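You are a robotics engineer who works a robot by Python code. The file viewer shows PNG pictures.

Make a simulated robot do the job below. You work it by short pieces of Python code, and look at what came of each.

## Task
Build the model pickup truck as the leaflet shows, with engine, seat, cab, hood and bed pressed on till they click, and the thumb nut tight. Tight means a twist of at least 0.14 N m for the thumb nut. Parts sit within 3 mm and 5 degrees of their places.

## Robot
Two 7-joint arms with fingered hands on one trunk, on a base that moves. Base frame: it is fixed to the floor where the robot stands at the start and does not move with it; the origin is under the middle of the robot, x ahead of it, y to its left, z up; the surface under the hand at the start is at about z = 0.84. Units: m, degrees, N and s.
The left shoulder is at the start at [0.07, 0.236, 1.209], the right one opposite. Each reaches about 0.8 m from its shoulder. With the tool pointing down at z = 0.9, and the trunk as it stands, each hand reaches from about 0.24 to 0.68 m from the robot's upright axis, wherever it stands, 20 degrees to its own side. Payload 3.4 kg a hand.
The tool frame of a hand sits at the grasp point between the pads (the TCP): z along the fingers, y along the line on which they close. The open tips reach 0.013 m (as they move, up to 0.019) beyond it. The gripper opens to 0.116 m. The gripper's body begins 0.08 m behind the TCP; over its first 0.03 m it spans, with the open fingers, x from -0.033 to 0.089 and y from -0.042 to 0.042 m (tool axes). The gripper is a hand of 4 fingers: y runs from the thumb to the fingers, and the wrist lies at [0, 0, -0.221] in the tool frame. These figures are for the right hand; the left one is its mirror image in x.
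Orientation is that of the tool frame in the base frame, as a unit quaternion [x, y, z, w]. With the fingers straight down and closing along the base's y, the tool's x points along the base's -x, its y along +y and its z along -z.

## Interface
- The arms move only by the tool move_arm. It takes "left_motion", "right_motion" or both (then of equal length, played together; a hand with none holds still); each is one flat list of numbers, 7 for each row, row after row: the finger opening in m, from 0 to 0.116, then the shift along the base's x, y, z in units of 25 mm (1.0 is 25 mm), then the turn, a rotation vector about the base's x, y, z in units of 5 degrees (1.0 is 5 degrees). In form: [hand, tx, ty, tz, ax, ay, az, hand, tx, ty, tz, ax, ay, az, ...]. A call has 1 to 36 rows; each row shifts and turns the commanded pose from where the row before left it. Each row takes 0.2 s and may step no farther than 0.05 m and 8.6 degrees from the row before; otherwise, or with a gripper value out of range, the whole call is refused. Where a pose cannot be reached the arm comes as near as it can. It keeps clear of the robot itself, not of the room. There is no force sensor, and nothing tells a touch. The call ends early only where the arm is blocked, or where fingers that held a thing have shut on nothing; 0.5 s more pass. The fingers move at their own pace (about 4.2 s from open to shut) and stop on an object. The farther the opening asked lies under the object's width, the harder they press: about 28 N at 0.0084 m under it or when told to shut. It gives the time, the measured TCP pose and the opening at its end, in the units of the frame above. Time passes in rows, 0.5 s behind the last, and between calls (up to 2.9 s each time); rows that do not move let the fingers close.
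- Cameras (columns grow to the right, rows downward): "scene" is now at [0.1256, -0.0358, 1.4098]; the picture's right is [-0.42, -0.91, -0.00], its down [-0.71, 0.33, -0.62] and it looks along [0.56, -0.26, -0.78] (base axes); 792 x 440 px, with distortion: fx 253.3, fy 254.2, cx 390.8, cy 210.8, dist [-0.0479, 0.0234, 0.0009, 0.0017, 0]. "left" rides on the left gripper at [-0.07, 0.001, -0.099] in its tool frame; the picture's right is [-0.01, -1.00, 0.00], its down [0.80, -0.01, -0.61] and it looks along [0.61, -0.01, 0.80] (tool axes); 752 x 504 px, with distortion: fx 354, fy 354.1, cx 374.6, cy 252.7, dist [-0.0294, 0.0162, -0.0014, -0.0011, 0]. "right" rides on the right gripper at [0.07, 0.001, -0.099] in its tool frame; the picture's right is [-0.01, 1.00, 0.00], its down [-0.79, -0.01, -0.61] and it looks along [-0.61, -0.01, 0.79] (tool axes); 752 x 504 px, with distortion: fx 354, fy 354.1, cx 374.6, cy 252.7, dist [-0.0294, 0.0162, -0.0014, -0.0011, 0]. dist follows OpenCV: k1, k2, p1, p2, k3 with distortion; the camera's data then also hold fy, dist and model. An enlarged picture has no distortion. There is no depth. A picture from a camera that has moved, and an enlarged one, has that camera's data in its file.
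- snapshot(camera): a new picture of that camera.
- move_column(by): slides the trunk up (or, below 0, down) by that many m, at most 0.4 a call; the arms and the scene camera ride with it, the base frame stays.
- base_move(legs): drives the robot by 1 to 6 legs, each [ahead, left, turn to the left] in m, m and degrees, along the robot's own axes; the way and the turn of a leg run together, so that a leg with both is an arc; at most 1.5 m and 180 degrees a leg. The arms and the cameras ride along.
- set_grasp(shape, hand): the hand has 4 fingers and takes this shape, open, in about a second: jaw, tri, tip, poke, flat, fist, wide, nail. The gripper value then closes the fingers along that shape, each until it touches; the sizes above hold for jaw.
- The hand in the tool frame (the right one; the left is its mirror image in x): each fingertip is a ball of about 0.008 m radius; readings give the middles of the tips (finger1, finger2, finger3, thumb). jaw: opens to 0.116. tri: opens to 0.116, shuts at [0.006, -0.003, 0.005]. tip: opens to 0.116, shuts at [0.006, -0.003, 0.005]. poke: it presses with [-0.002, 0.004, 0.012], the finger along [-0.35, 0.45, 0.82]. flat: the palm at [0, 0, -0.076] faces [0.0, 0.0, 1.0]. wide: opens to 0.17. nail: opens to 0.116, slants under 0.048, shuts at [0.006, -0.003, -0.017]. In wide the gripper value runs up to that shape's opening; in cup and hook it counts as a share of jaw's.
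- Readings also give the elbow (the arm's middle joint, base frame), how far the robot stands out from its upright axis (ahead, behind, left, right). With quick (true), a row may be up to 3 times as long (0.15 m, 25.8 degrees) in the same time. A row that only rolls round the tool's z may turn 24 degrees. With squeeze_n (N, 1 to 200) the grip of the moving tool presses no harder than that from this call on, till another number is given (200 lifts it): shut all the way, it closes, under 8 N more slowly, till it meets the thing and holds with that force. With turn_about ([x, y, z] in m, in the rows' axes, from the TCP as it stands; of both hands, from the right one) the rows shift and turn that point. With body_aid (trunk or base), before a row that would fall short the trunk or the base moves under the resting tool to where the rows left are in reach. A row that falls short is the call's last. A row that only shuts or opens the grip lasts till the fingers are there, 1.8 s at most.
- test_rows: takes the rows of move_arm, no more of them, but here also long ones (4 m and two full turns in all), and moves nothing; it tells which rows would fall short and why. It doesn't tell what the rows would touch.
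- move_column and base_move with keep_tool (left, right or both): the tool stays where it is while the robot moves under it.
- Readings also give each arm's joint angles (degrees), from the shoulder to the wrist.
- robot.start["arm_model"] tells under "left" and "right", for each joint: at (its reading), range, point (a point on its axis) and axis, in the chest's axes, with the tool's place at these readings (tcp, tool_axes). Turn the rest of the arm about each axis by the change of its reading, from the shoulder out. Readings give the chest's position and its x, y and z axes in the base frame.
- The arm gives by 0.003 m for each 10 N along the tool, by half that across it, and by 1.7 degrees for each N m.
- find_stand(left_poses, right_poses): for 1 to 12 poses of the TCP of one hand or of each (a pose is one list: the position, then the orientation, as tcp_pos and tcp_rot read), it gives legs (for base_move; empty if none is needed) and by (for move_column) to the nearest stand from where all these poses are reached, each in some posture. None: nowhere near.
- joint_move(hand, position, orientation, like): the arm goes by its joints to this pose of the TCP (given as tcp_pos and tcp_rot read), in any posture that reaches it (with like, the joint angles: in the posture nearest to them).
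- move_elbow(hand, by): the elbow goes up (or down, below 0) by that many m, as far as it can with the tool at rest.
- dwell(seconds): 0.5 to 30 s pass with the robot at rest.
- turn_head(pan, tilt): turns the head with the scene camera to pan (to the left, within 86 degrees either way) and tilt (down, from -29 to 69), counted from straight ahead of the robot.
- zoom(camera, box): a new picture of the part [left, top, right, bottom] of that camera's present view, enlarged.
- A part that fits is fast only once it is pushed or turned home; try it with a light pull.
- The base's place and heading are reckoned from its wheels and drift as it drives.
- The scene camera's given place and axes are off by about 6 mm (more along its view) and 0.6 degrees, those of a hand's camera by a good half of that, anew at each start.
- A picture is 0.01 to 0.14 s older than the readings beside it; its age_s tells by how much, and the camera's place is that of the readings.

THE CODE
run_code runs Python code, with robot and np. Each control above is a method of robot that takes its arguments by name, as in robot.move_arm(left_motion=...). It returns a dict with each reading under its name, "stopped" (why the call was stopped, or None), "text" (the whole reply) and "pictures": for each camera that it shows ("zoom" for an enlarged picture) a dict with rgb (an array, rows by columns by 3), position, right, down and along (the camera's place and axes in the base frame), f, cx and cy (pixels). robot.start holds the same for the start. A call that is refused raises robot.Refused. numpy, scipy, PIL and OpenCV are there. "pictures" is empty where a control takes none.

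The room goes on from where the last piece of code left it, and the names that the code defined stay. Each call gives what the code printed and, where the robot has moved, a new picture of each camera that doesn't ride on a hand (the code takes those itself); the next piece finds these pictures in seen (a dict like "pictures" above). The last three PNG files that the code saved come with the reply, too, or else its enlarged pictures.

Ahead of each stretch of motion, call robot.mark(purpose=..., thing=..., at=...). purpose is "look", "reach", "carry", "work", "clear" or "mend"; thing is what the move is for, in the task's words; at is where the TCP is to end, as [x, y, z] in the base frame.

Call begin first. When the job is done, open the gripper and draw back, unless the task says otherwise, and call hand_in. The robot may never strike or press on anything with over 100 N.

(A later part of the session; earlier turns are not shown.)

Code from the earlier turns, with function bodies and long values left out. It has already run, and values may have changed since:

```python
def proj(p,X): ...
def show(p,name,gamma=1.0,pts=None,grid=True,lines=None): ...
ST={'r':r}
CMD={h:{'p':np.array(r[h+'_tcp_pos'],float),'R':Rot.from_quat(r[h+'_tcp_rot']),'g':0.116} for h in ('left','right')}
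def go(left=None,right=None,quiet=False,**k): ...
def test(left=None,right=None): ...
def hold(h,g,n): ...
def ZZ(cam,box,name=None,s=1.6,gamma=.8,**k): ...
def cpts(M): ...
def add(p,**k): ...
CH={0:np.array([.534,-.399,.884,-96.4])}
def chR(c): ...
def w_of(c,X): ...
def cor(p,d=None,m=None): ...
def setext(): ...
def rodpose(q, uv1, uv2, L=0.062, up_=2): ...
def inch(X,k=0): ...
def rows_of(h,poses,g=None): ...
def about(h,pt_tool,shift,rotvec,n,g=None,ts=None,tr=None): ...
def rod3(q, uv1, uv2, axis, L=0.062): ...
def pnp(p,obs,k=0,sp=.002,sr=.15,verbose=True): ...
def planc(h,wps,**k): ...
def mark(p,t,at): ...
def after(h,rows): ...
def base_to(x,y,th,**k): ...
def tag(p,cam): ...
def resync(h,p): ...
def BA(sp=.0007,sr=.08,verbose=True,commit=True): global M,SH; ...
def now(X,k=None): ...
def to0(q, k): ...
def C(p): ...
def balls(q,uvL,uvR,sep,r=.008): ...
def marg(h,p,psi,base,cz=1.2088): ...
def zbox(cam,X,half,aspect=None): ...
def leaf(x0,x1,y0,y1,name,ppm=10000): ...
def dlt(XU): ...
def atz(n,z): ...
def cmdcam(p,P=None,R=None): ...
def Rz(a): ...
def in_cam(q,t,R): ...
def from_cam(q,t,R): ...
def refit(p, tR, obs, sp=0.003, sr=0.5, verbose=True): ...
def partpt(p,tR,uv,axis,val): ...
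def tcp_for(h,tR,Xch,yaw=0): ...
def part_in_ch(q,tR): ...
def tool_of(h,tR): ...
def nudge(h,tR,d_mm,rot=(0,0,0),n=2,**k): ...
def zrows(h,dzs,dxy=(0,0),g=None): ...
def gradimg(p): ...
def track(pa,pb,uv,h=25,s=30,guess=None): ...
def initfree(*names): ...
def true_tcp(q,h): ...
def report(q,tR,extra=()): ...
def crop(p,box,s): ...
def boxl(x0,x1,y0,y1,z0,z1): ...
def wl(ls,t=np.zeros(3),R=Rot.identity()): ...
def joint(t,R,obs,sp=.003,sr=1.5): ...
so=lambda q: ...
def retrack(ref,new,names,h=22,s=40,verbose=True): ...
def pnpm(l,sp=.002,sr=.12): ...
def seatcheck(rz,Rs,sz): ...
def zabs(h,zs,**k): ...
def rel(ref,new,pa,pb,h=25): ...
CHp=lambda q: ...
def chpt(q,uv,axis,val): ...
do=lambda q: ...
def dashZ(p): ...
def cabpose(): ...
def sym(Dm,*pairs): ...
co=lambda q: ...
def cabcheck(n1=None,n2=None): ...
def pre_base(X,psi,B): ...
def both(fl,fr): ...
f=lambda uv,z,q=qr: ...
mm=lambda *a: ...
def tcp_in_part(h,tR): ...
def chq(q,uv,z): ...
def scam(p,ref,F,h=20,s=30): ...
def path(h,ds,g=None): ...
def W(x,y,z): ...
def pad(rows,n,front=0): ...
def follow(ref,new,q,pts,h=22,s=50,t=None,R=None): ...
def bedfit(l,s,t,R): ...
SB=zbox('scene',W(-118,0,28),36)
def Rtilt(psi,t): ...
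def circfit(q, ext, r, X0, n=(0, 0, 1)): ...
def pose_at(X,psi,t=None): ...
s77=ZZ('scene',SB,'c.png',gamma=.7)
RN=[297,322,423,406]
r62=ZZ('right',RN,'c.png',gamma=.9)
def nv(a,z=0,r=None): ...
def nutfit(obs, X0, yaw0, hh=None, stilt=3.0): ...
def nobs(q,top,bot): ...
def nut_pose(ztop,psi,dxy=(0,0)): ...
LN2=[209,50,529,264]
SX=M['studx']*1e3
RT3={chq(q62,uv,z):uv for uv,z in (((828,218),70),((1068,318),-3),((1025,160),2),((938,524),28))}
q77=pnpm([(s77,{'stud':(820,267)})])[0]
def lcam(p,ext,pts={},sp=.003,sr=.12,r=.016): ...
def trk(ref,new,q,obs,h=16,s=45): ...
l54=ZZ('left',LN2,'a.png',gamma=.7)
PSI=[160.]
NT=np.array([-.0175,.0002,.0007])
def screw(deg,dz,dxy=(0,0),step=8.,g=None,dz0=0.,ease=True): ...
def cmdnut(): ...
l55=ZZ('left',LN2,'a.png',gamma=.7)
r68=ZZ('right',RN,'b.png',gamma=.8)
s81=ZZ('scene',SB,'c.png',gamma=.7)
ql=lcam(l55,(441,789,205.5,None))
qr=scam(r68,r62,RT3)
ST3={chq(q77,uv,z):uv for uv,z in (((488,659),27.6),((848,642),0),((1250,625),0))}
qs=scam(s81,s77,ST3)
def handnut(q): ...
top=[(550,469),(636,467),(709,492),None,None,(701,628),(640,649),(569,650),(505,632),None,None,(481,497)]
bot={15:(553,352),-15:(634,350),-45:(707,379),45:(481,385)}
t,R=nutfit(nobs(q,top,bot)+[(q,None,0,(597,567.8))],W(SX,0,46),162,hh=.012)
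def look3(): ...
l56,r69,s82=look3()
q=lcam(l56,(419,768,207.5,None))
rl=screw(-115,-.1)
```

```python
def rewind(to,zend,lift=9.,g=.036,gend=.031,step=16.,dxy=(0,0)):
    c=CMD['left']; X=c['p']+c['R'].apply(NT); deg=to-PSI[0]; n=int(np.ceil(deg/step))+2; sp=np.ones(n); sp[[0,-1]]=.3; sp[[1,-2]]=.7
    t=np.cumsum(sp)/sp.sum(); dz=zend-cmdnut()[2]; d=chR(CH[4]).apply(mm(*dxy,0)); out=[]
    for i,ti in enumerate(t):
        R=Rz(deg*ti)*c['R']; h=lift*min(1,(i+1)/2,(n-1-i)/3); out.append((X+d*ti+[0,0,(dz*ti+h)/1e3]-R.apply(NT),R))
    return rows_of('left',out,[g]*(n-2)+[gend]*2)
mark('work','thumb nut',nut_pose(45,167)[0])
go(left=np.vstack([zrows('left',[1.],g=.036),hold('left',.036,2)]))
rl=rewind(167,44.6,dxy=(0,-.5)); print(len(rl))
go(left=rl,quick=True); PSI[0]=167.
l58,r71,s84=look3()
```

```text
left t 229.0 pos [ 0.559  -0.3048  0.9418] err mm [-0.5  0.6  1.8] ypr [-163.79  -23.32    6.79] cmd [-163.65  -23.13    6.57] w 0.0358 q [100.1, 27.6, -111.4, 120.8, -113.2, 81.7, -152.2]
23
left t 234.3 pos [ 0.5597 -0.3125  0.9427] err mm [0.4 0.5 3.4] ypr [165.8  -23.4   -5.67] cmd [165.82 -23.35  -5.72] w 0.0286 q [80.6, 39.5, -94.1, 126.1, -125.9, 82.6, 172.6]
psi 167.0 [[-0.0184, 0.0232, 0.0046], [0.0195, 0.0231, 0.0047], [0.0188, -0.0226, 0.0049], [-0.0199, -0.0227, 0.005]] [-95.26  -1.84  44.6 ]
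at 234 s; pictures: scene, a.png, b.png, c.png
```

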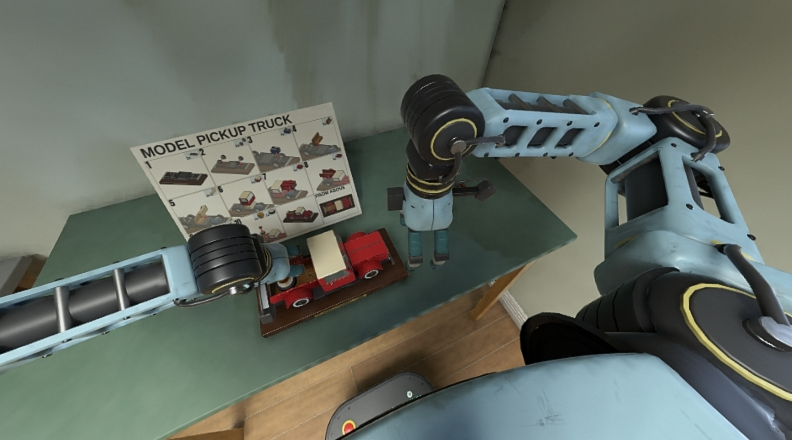

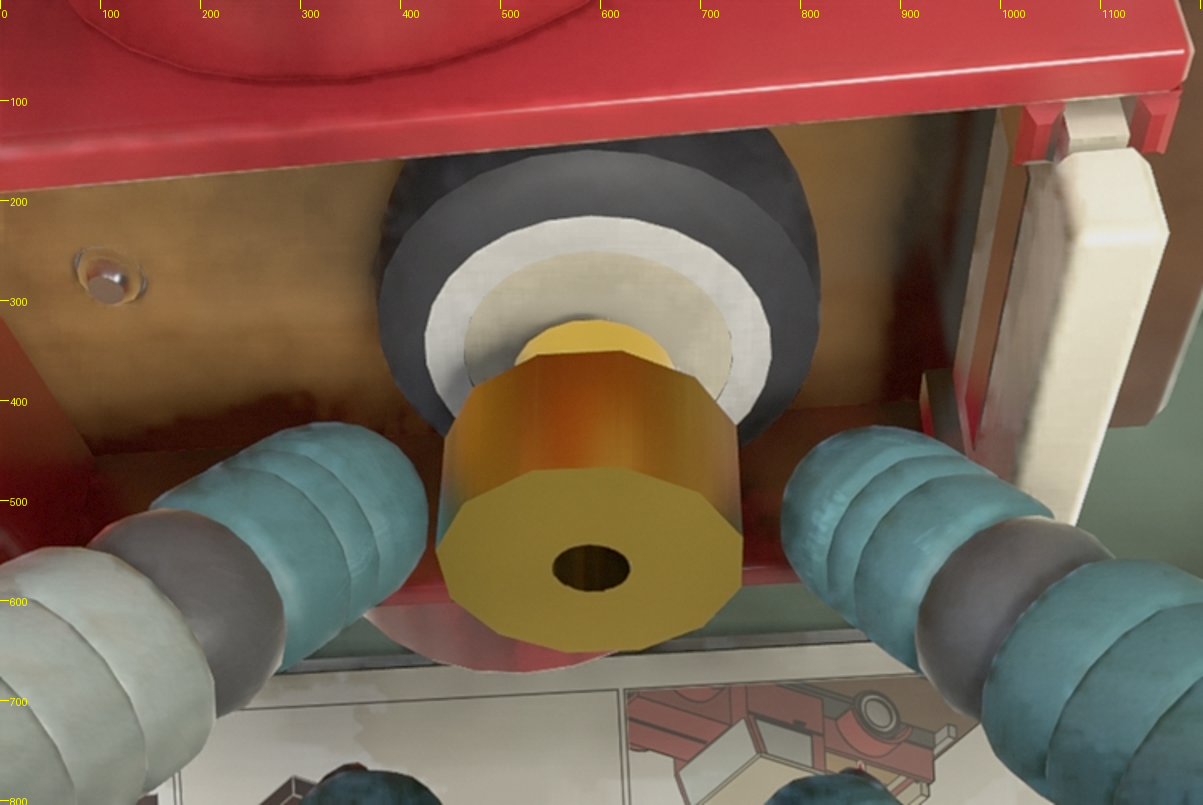

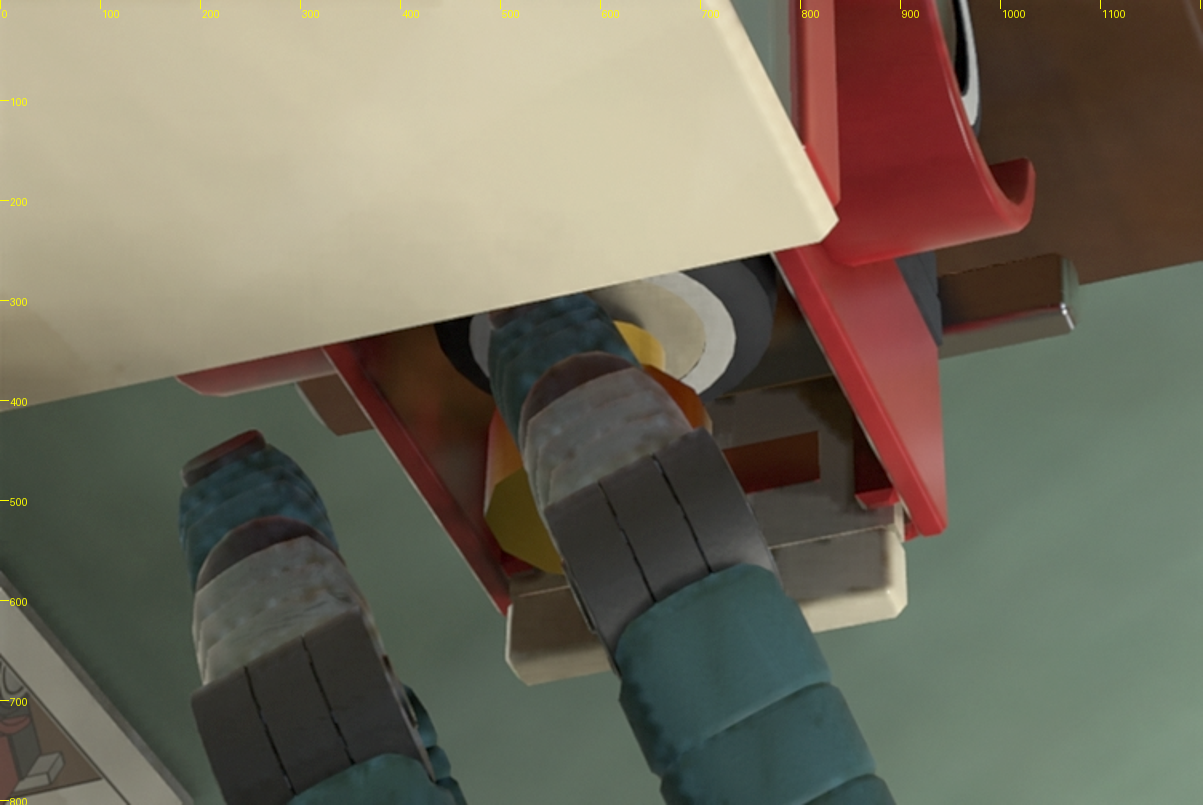

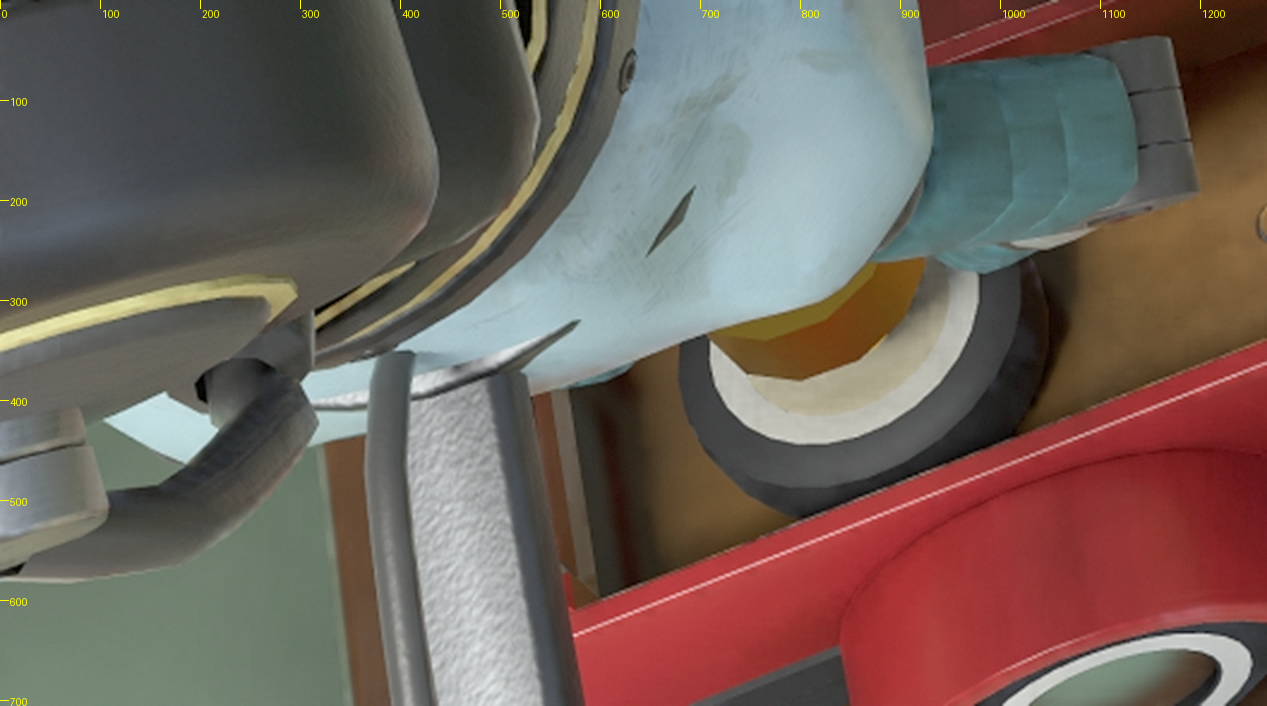

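```python
go(left=np.vstack([path('left',[(.9,0,-.2)],g=.016),hold('left',.016,1)]))
rl=screw(-330,-1.0,dxy=(-.4,.5),step=11.); print(len(rl))
mark('work','thumb nut',CMD['left']['p']+rl[:,1:4].sum(0)*.025)
go(left=rl,quick=True); PSI[0]-=330
l59,r72,s85=look3()
```

```text
left t 235.8 pos [ 0.56   -0.3127  0.9422] err mm [0.8 1.2 3.1] ypr [165.68 -23.39  -5.69] cmd [165.82 -23.35  -5.72] w 0.0182 q [80.6, 39.4, -94.2, 126.1, -126.1, 82.6, 172.6]
31
left t 243.2 pos [ 0.5596 -0.3055  0.9421] err mm [ 0.3 -0.1  4. ] ypr [-161.45  -23.1     7.85] cmd [-161.5   -22.89    7.42] w 0.0178 q [99.2, 26.8, -110.8, 120.2, -113.3, 83.2, -150.1]
psi -163.0 [[-0.0189, 0.018, 0.0051], [0.0183, 0.0101, 0.0021], [0.0189, -0.0104, 0.0015], [-0.0186, -0.0162, 0.005]] [-94.76  -1.34  43.4 ]
at 243 s; pictures: scene, a.png, b.png, c.png
```

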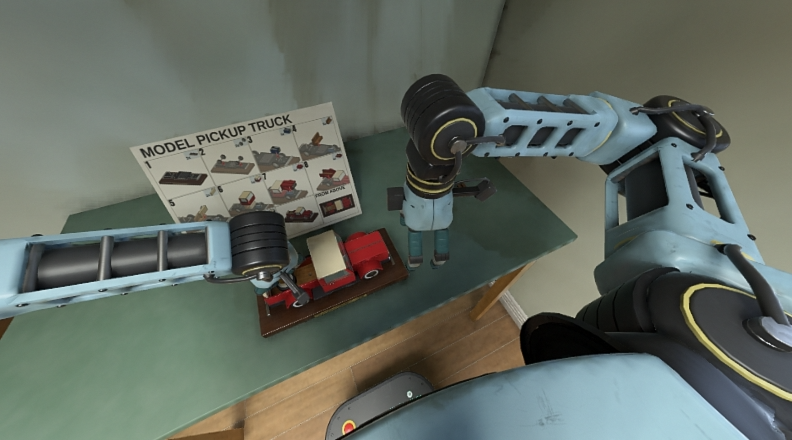

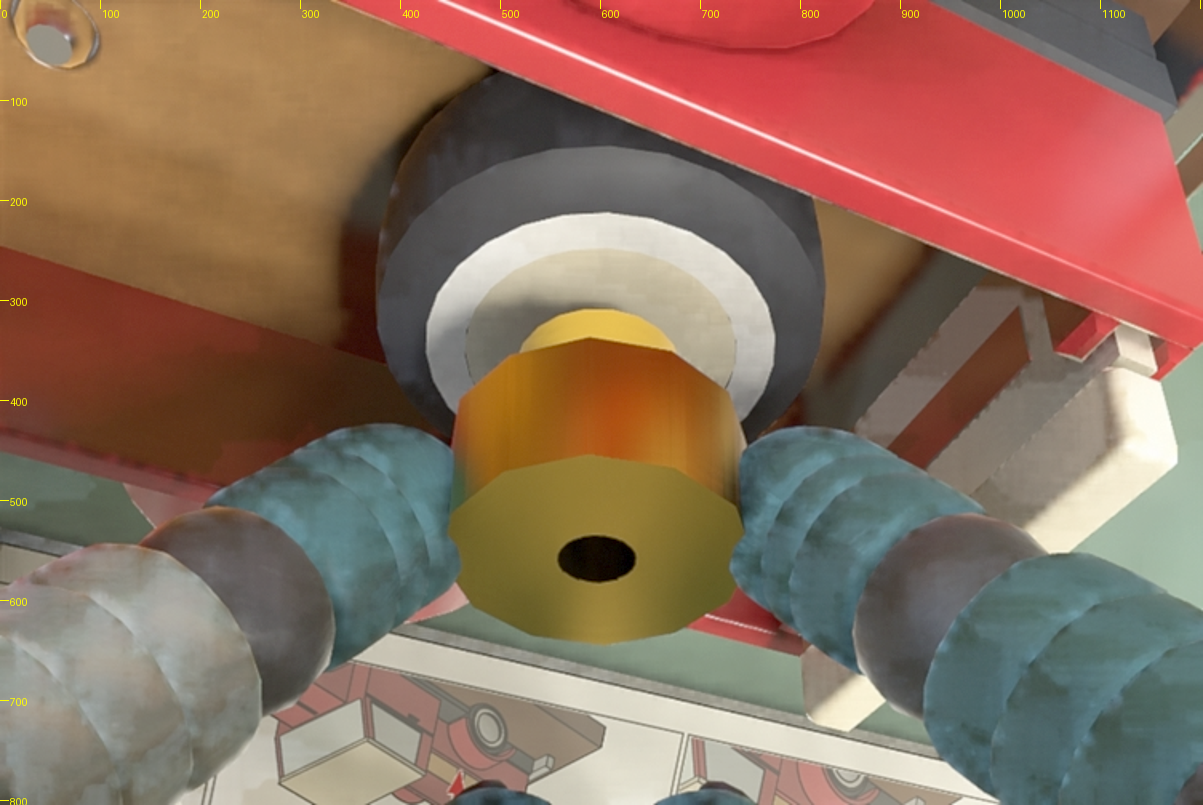

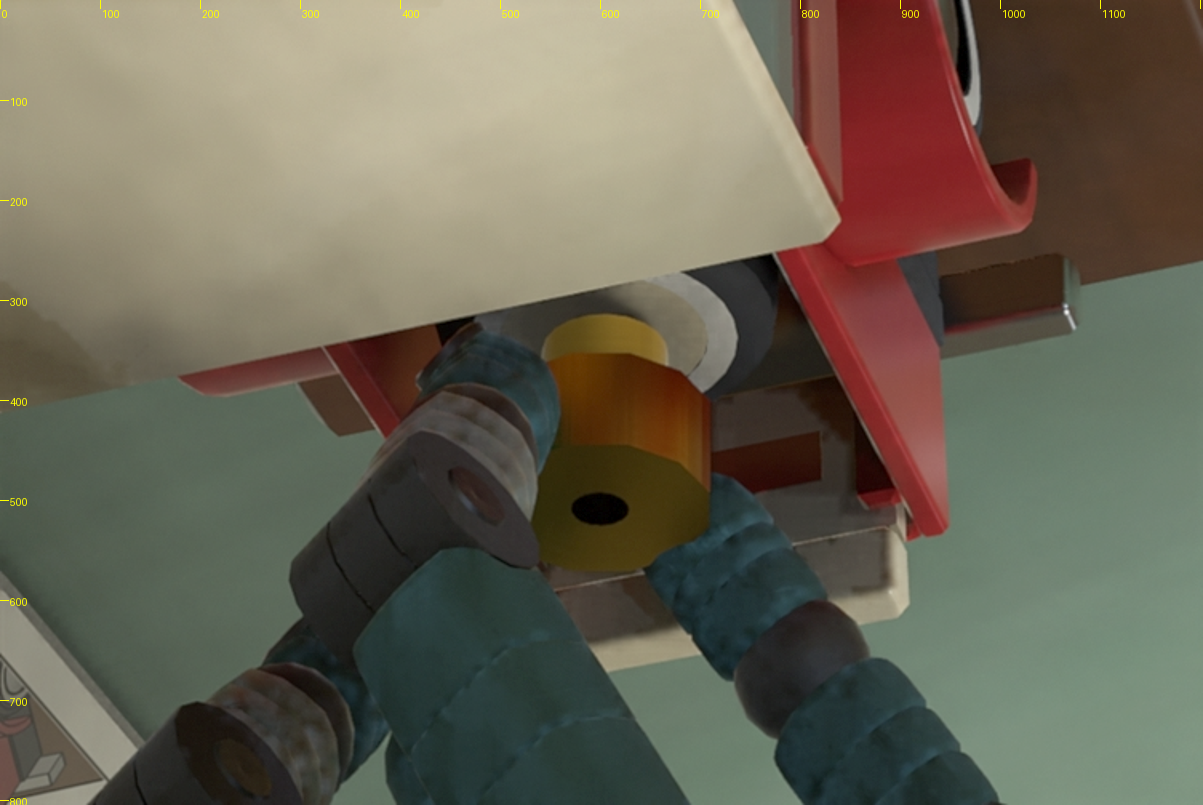

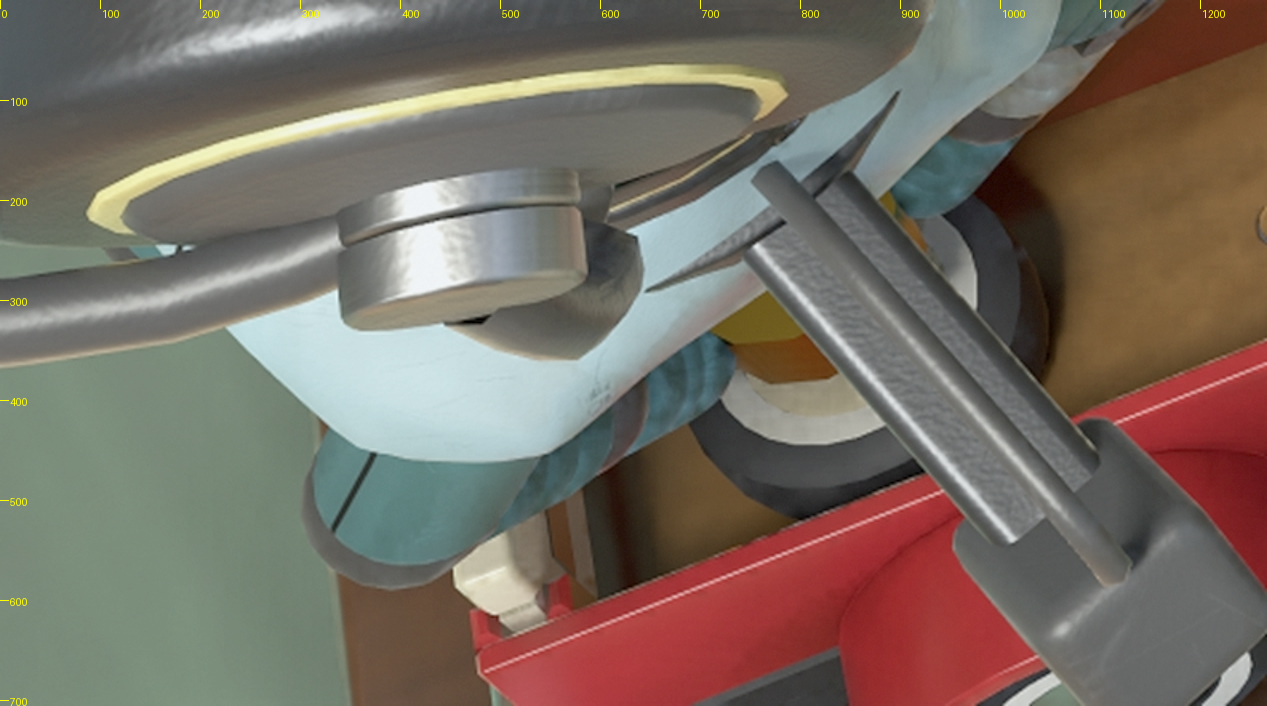

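```python
mark('work','thumb nut',nut_pose(44,160)[0])
go(left=hold('left',.036,1))
rl=rewind(160,42.8,dxy=(.3,-.5))
go(left=rl,quick=True); PSI[0]=160.
l60=ZZ('left',LN2,'a.png',gamma=.7)
```

```text
left t 244.8 pos [ 0.5594 -0.3059  0.942 ] err mm [ 0.1 -0.5  3.9] ypr [-161.45  -23.1     7.85] cmd [-161.5   -22.89    7.42] w 0.035 q [99.2, 26.8, -110.7, 120.2, -113.2, 83.2, -150.2]
left t 250.1 pos [ 0.5596 -0.3156  0.9396] err mm [1.  0.  2.1] ypr [158.04 -22.5   -8.58] cmd [158.28 -22.47  -8.66] w 0.0293 q [94.4, 39.1, -108.0, 126.4, -121.0, 70.4, 170.7]
at 250 s; pictures: scene, a.png
```

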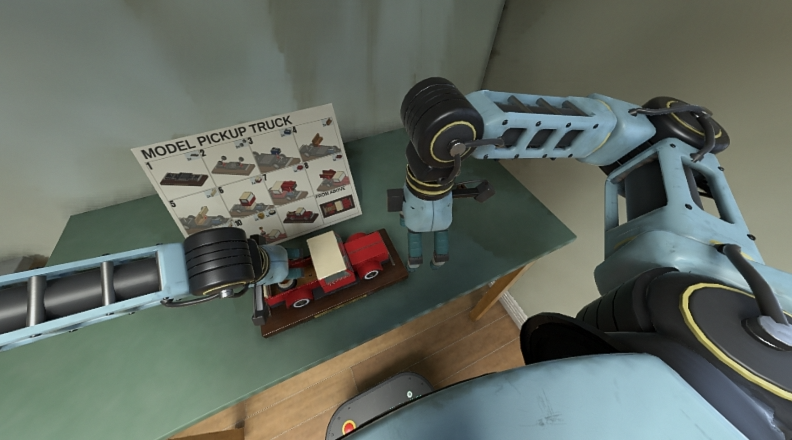

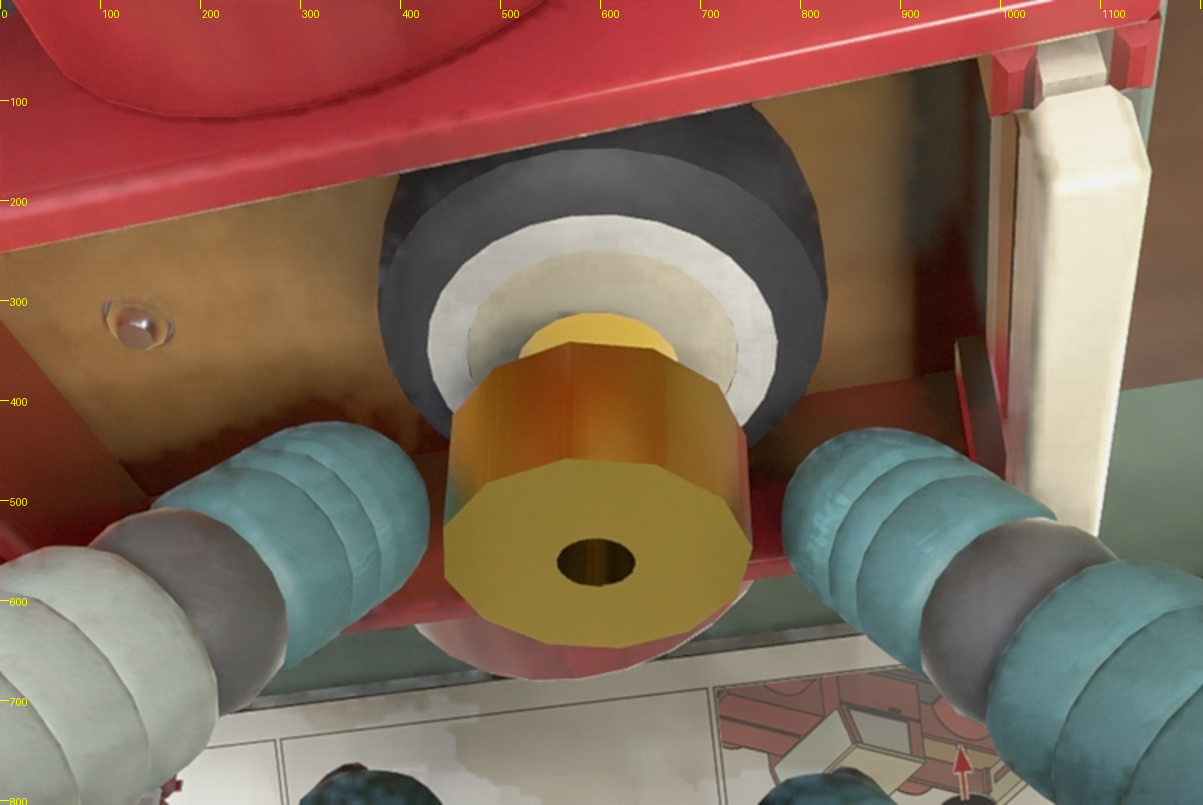

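```python
q=lcam(l60,(428,778,214.5,None)); print('hand',handnut(q),cmdnut())
go(left=np.vstack([path('left',[(.3,-.2,-.5)],g=.016),hold('left',.016,1)]))
rl=screw(-330,-1.0,dxy=(-.4,.7),step=11.); test(rl[:1])
mark('work','thumb nut',CMD['left']['p']+rl[:,1:4].sum(0)*.025)
go(left=rl,quick=True); PSI[0]-=330
l61,r73,s86=look3()
```

```text
lcam [3.12 0.26 0.07] [ 0.   -0.01  0.  ] [ 0.1 -0.1  0. ]
hand [-95.16  -0.22  45.56] [-94.46  -1.84  42.8 ]
left t 252.2 pos [ 0.5592 -0.3156  0.9413] err mm [0.8 0.3 4.3] ypr [158.02 -22.61  -8.61] cmd [158.28 -22.47  -8.66] w 0.0196 q [94.4, 39.0, -108.0, 126.6, -121.3, 70.5, 171.0]
every row is in reach
left fingertips at the last pose, as now bent (base frame): [[0.537, -0.326, 0.93], [0.571, -0.33, 0.949], [0.577, -0.32, 0.948], [0.552, -0.294, 0.93]]
left t 259.1 pos [ 0.5604 -0.3085  0.9416] err mm [ 0.6 -1.   5.6] ypr [-169.39  -24.06    4.62] cmd [-169.08  -23.61    4.42] w 0.0186 q [102.2, 27.8, -113.7, 121.9, -113.8, 78.3, -155.7]
psi -170.0 [[-0.0194, 0.018, 0.0053], [0.0185, 0.0067, 0.0011], [0.0193, -0.0066, 0.0009], [-0.0184, -0.0183, 0.0043]] [-94.56  -1.34  41.3 ]
at 259 s; pictures: scene, a.png, b.png, c.png
```

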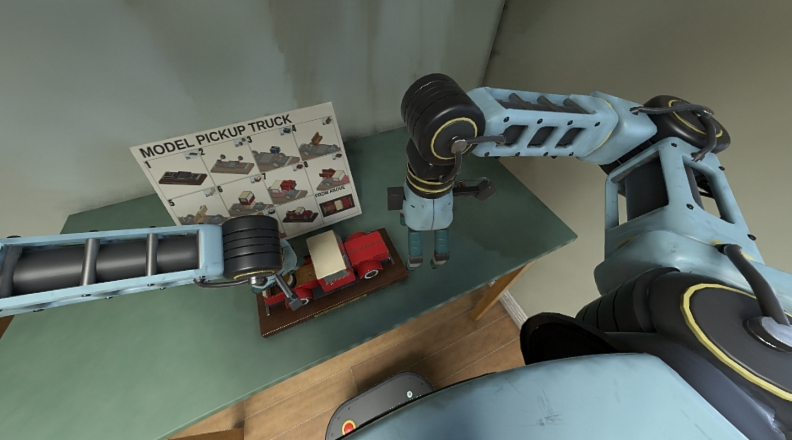

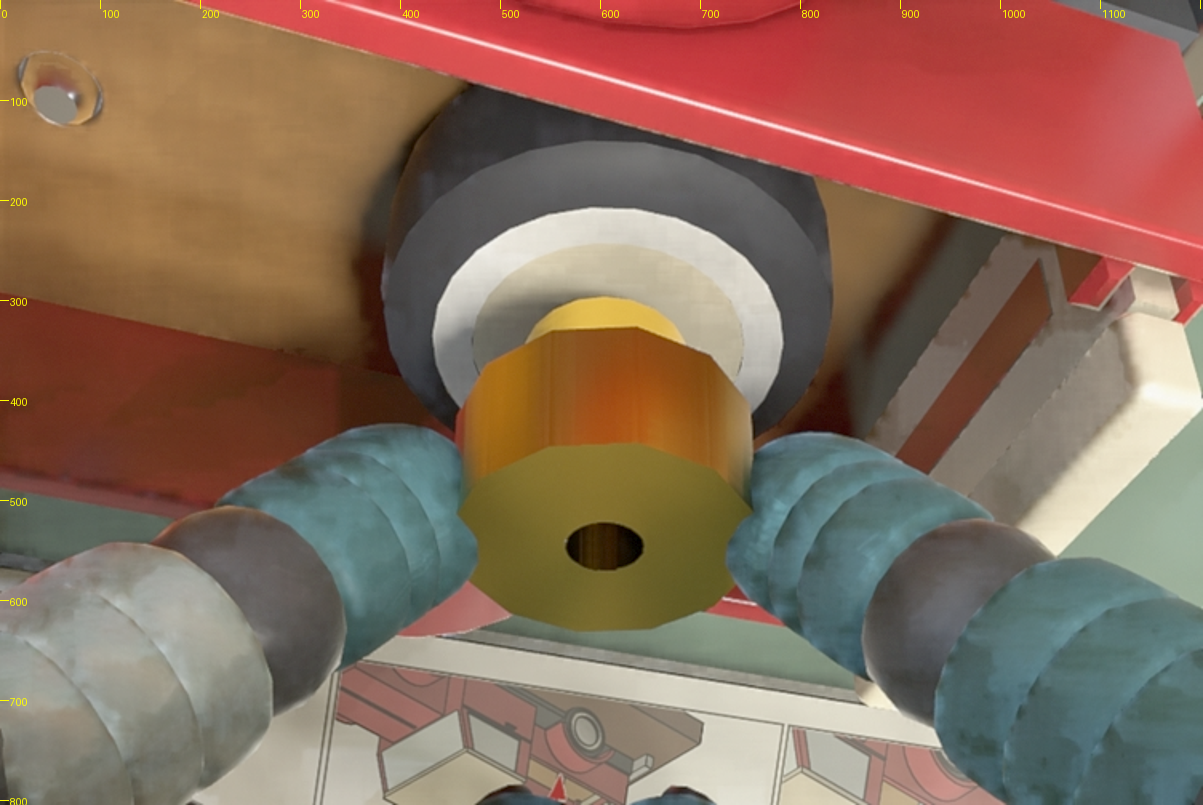

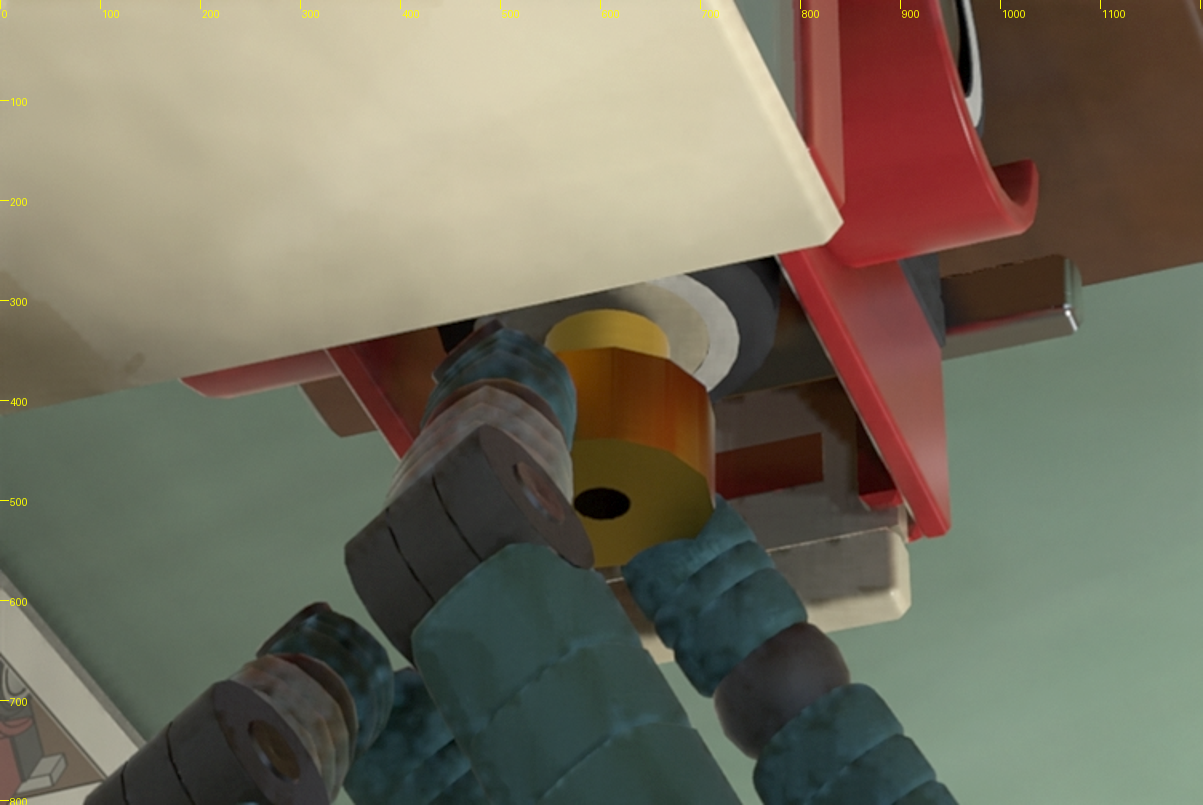

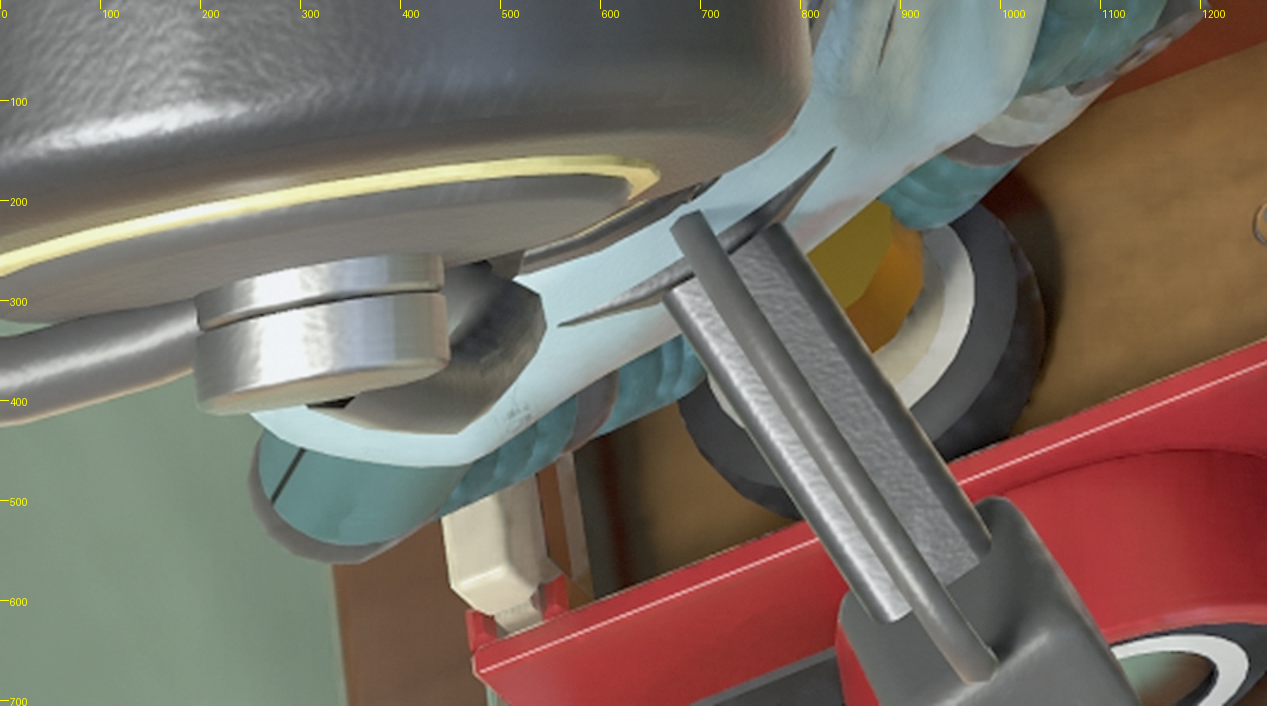

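```python
print(ST['r']['chest position'],ST['r']['left_elbow'])
ql=lcam(l61,(433,784,207.5,None),{'bedpin':(55,104)}); print('hand',handnut(ql),cmdnut()); qr=scam(r73,r62,RT3)
top=[(552,446),(637,442),(714,467),None,None,(711,608),(650,629),(577,631),(512,614),None,None,(483,474)]
bot={15:(556,330),-15:(638,327),-45:(711,355),45:(485,365)}
t,R=nutfit(nobs(ql,top,bot)+[(ql,None,0,(604.5,546.5)),(qr,None,0,(602,503.5))],W(SX,0,44),-164,hh=.012); print('  bottom',inch(t+R.apply([0,0,-.021]),4)*1e3)
for z in (22,23): print(z,proj(ql,W(SX,0,z)+Rz(-170).apply([.0074,0,0])))
```

```text
[0.128, -0.3446, 1.2093] [0.4788, -0.041, 1.2512]
lcam [ 1.72  0.46 -0.4 ] [-0.13 -0.09  0.18] [-0.   0.2 -1.4 -0.2  1.5]
hand [-94.83   0.6   45.86] [-94.56  -1.34  41.3 ]
[10.   9.4] 0.99;[5.8 6.5] 0.96;[6.4 7.2] 0.94;[6.5 6.4] 0.98;
pnp [-0.05  0.44  0.93] [-0.07  0.05  0.07] res [-0.3  0.5  0.1 -0.3  0.2 -0.3  0.1 -0.1]
nut [ 0.5457 -0.3096  0.9309] ch [-95.45  -0.05  43.97] tilt(rx,ry) [-0.14 -0.69] yaw -166.46 hh 12.0 rms 1.73
  bottom [-95.4276   0.2064  22.9705]
22 [[605.9908 290.2625]]
23 [[605.8945 298.5267]]
at 259 s; pictures: none, as the robot has not moved
```

```python
mark('work','thumb nut',nut_pose(43.2,160)[0])
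go(left=hold('left',.035,1))
rl=rewind(160,39.8,lift=10,dxy=(0,-.9))
go(left=rl,quick=True); PSI[0]=160.
l62=ZZ('left',LN2,'a.png',gamma=.7)
```

```text
left t 260.6 pos [ 0.5606 -0.3082  0.9417] err mm [ 0.8 -0.7  5.7] ypr [-169.4   -23.94    4.61] cmd [-169.08  -23.61    4.42] w 0.0348 q [102.3, 27.9, -113.5, 121.9, -113.5, 78.3, -155.9]
left t 265.9 pos [ 0.5587 -0.315   0.9382] err mm [0.4 0.5 3.7] ypr [157.82 -22.68  -8.91] cmd [158.28 -22.47  -8.66] w 0.0315 q [98.4, 38.1, -111.8, 126.8, -120.0, 67.8, 172.4]
at 266 s; pictures: scene, a.png
```

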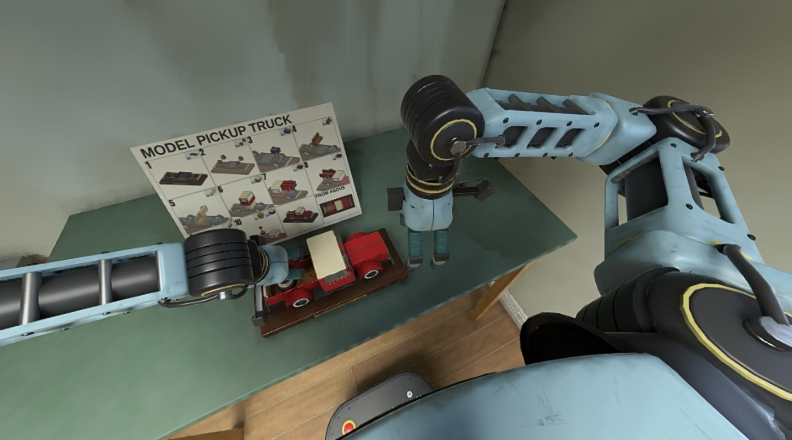

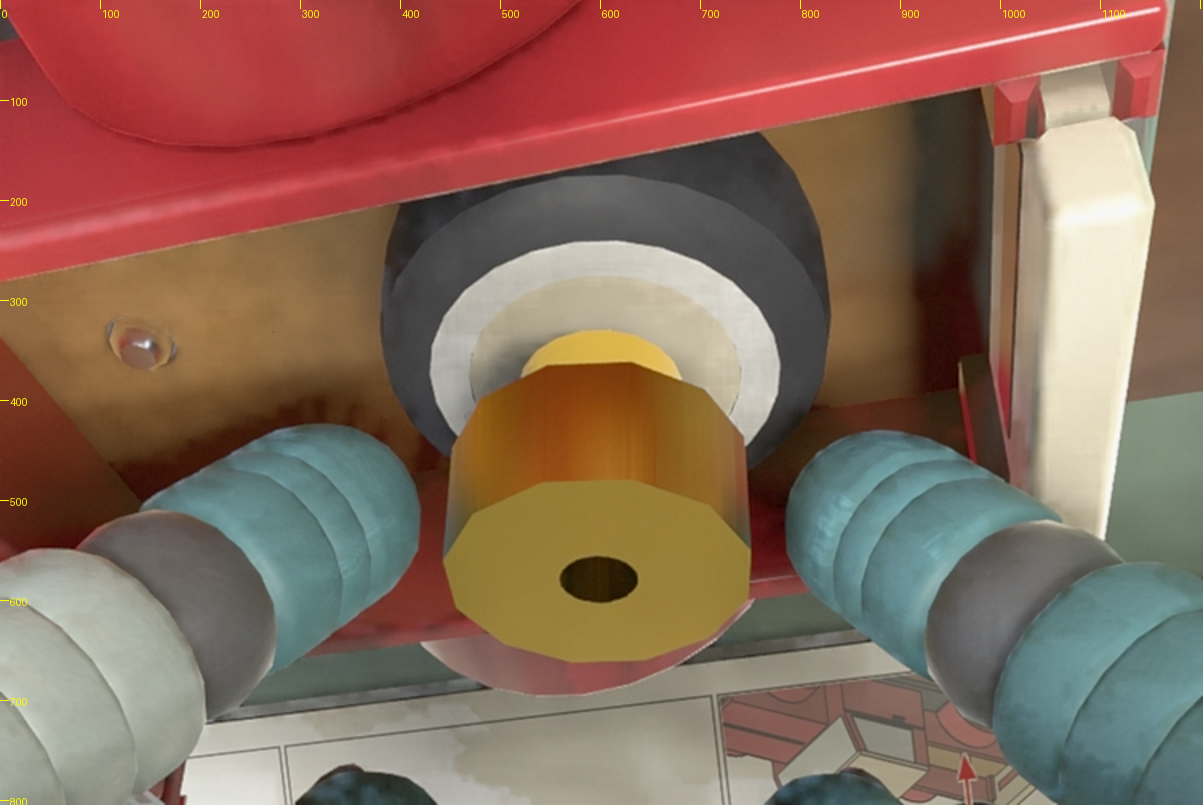

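```python
q=lcam(l62,(430.5,780.5,240,None),{'bedpin':(138,352)}); print('hand',handnut(q),cmdnut())
go(left=hold('left',.014,1),squeeze_n=200)
l63=ZZ('left',LN2); print(ST['r']['left_fingertips'])
rl=screw(-250,-1.0,dxy=(-.3,.8),step=10.)
mark('work','thumb nut',CMD['left']['p']+rl[:,1:4].sum(0)*.025)
go(left=rl,quick=True); PSI[0]-=250
l64,r74,s87=look3(); show(l63,'c.png',.7)
```

```text
lcam [ 2.04 -0.55  1.85] [-0.26 -0.14  0.32] [-0.7 -0.2 -2.2  0.9  2.9]
hand [-95.26  -1.09  43.78] [-94.56  -2.24  39.8 ]
left t 267.4 pos [ 0.5584 -0.3147  0.938 ] err mm [0.1 0.8 3.5] ypr [157.83 -22.57  -8.88] cmd [158.28 -22.47  -8.66] w 0.0192 q [98.4, 38.2, -111.8, 126.8, -119.9, 67.7, 172.3]
[[-0.0193, 0.0186, 0.0037], [0.019, 0.0061, -0.0001], [0.0195, -0.0051, -0.0003], [-0.0198, -0.0175, 0.0042]]
left t 273.2 pos [ 0.5434 -0.2947  0.939 ] err mm [-0.7 -0.3  5.5] ypr [-90.29   0.19  23.92] cmd [-90.   0.  24.] w 0.0171 q [97.0, 15.8, -108.5, 97.3, -87.0, 96.6, -94.4]
psi -90.0 [[-0.0183, 0.017, 0.0039], [0.0184, 0.0059, 0.0015], [0.019, -0.0061, 0.0007], [-0.0198, -0.0175, 0.0042]] [-94.86  -1.44  38.8 ]
at 273 s; pictures: scene, a.png, b.png, c.png
```

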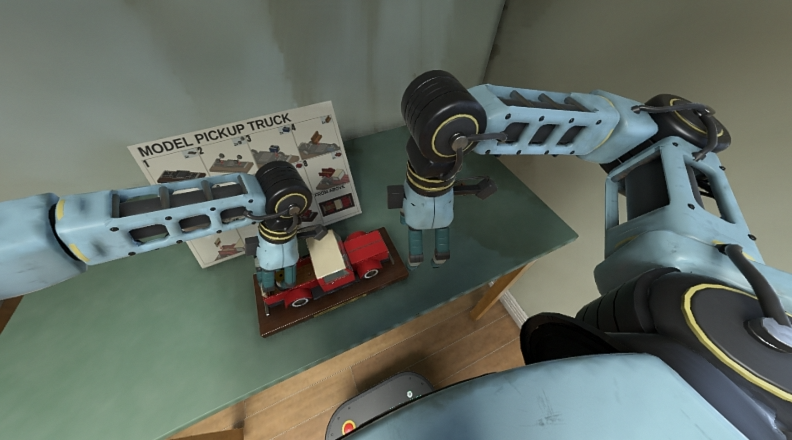

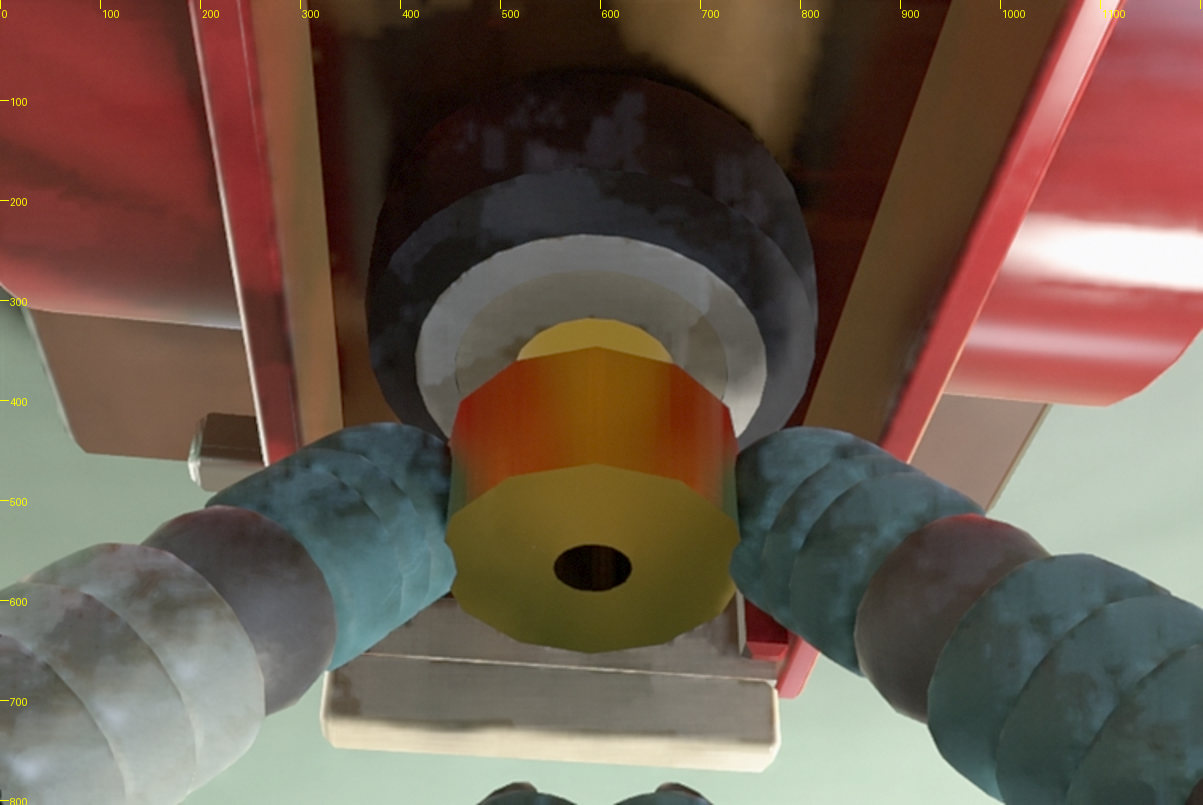

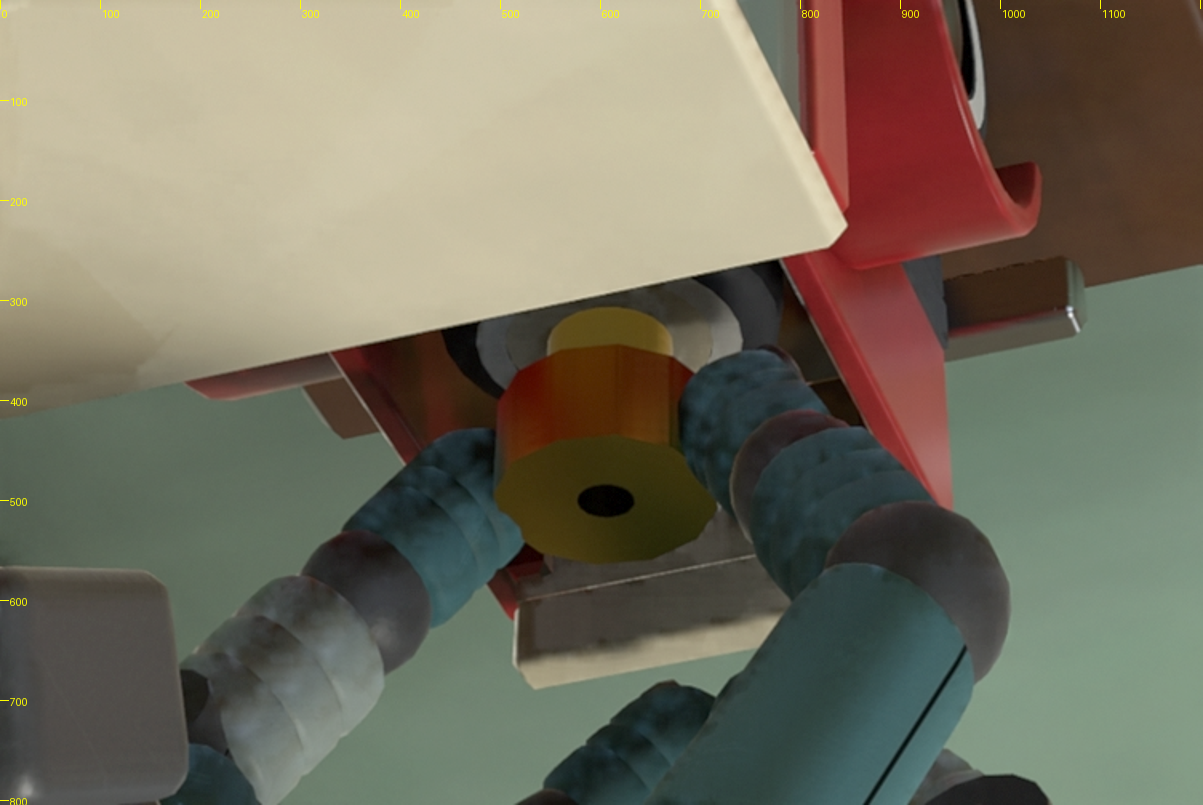

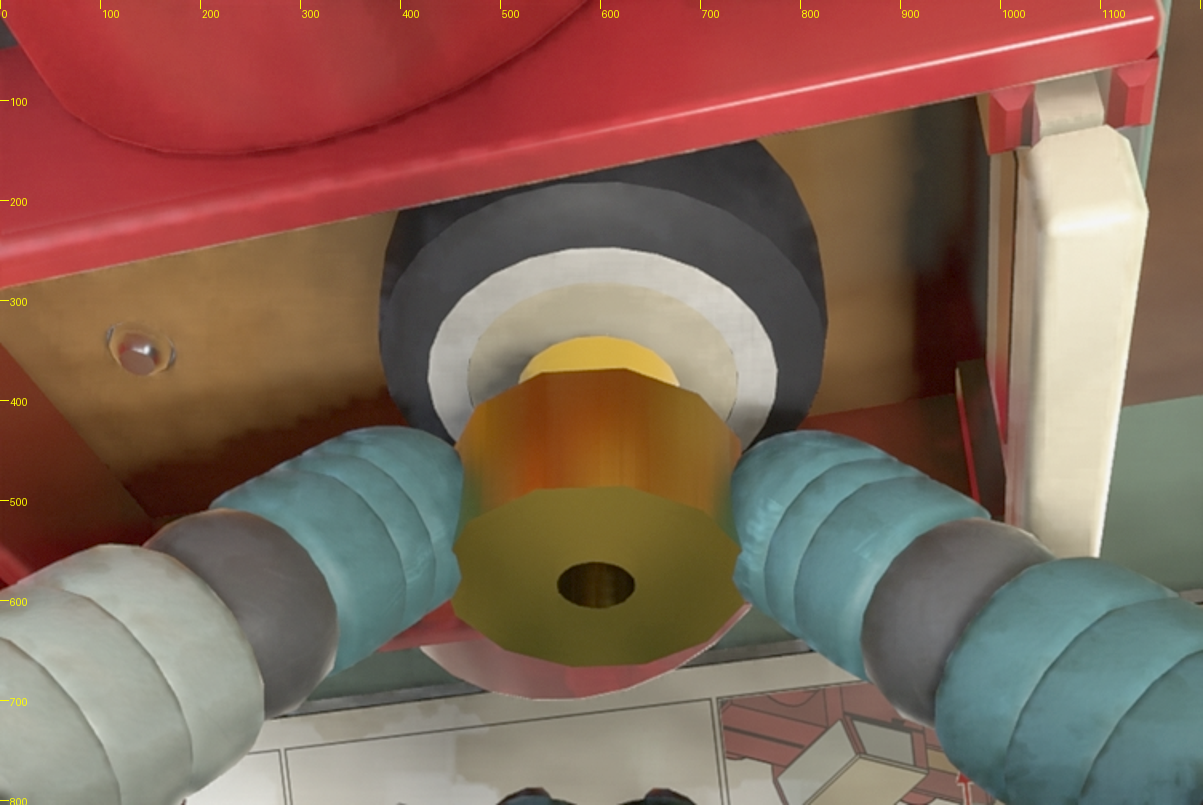

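```python
def nutyaw(l,top,hole,y0):
    q=cor(l); o=[(q,a,0,uv) for a,uv in top.items()]+[(q,None,0,hole)]
    t,R=nutfit(o,W(SX,0,43),y0,hh=.012,stilt=.5); return t,R
nutyaw(l64,{15:(515,475),-15:(596,463),-45:(676,478),-165:(663,641),-195:(593,652),-225:(522,639)},(593,567.5),-75)
go(left=screw(-50,-.6,step=8.)); PSI[0]-=50
l65,r75,s88=look3()
```

```text
nut [ 0.544  -0.3083  0.9273] ch [-96.57  -1.88  40.35] tilt(rx,ry) [ 0.89 -0.04] yaw -76.15 hh 12.0 rms 1.1
left t 275.4 pos [ 0.5572 -0.3008  0.9389] err mm [ 1. -1.  6.] ypr [-137.4   -18.17   16.46] cmd [-137.43  -18.15   15.97] w 0.0185 q [101.5, 20.4, -112.3, 113.3, -103.5, 87.4, -130.5]
psi -140.0 [[-0.0183, 0.017, 0.0039], [0.0184, 0.0085, 0.0011], [0.0183, -0.0068, 0.0017], [-0.0186, -0.0187, 0.0041]] [-94.86  -1.44  38.2 ]
at 275 s; pictures: scene, a.png, b.png, c.png
```

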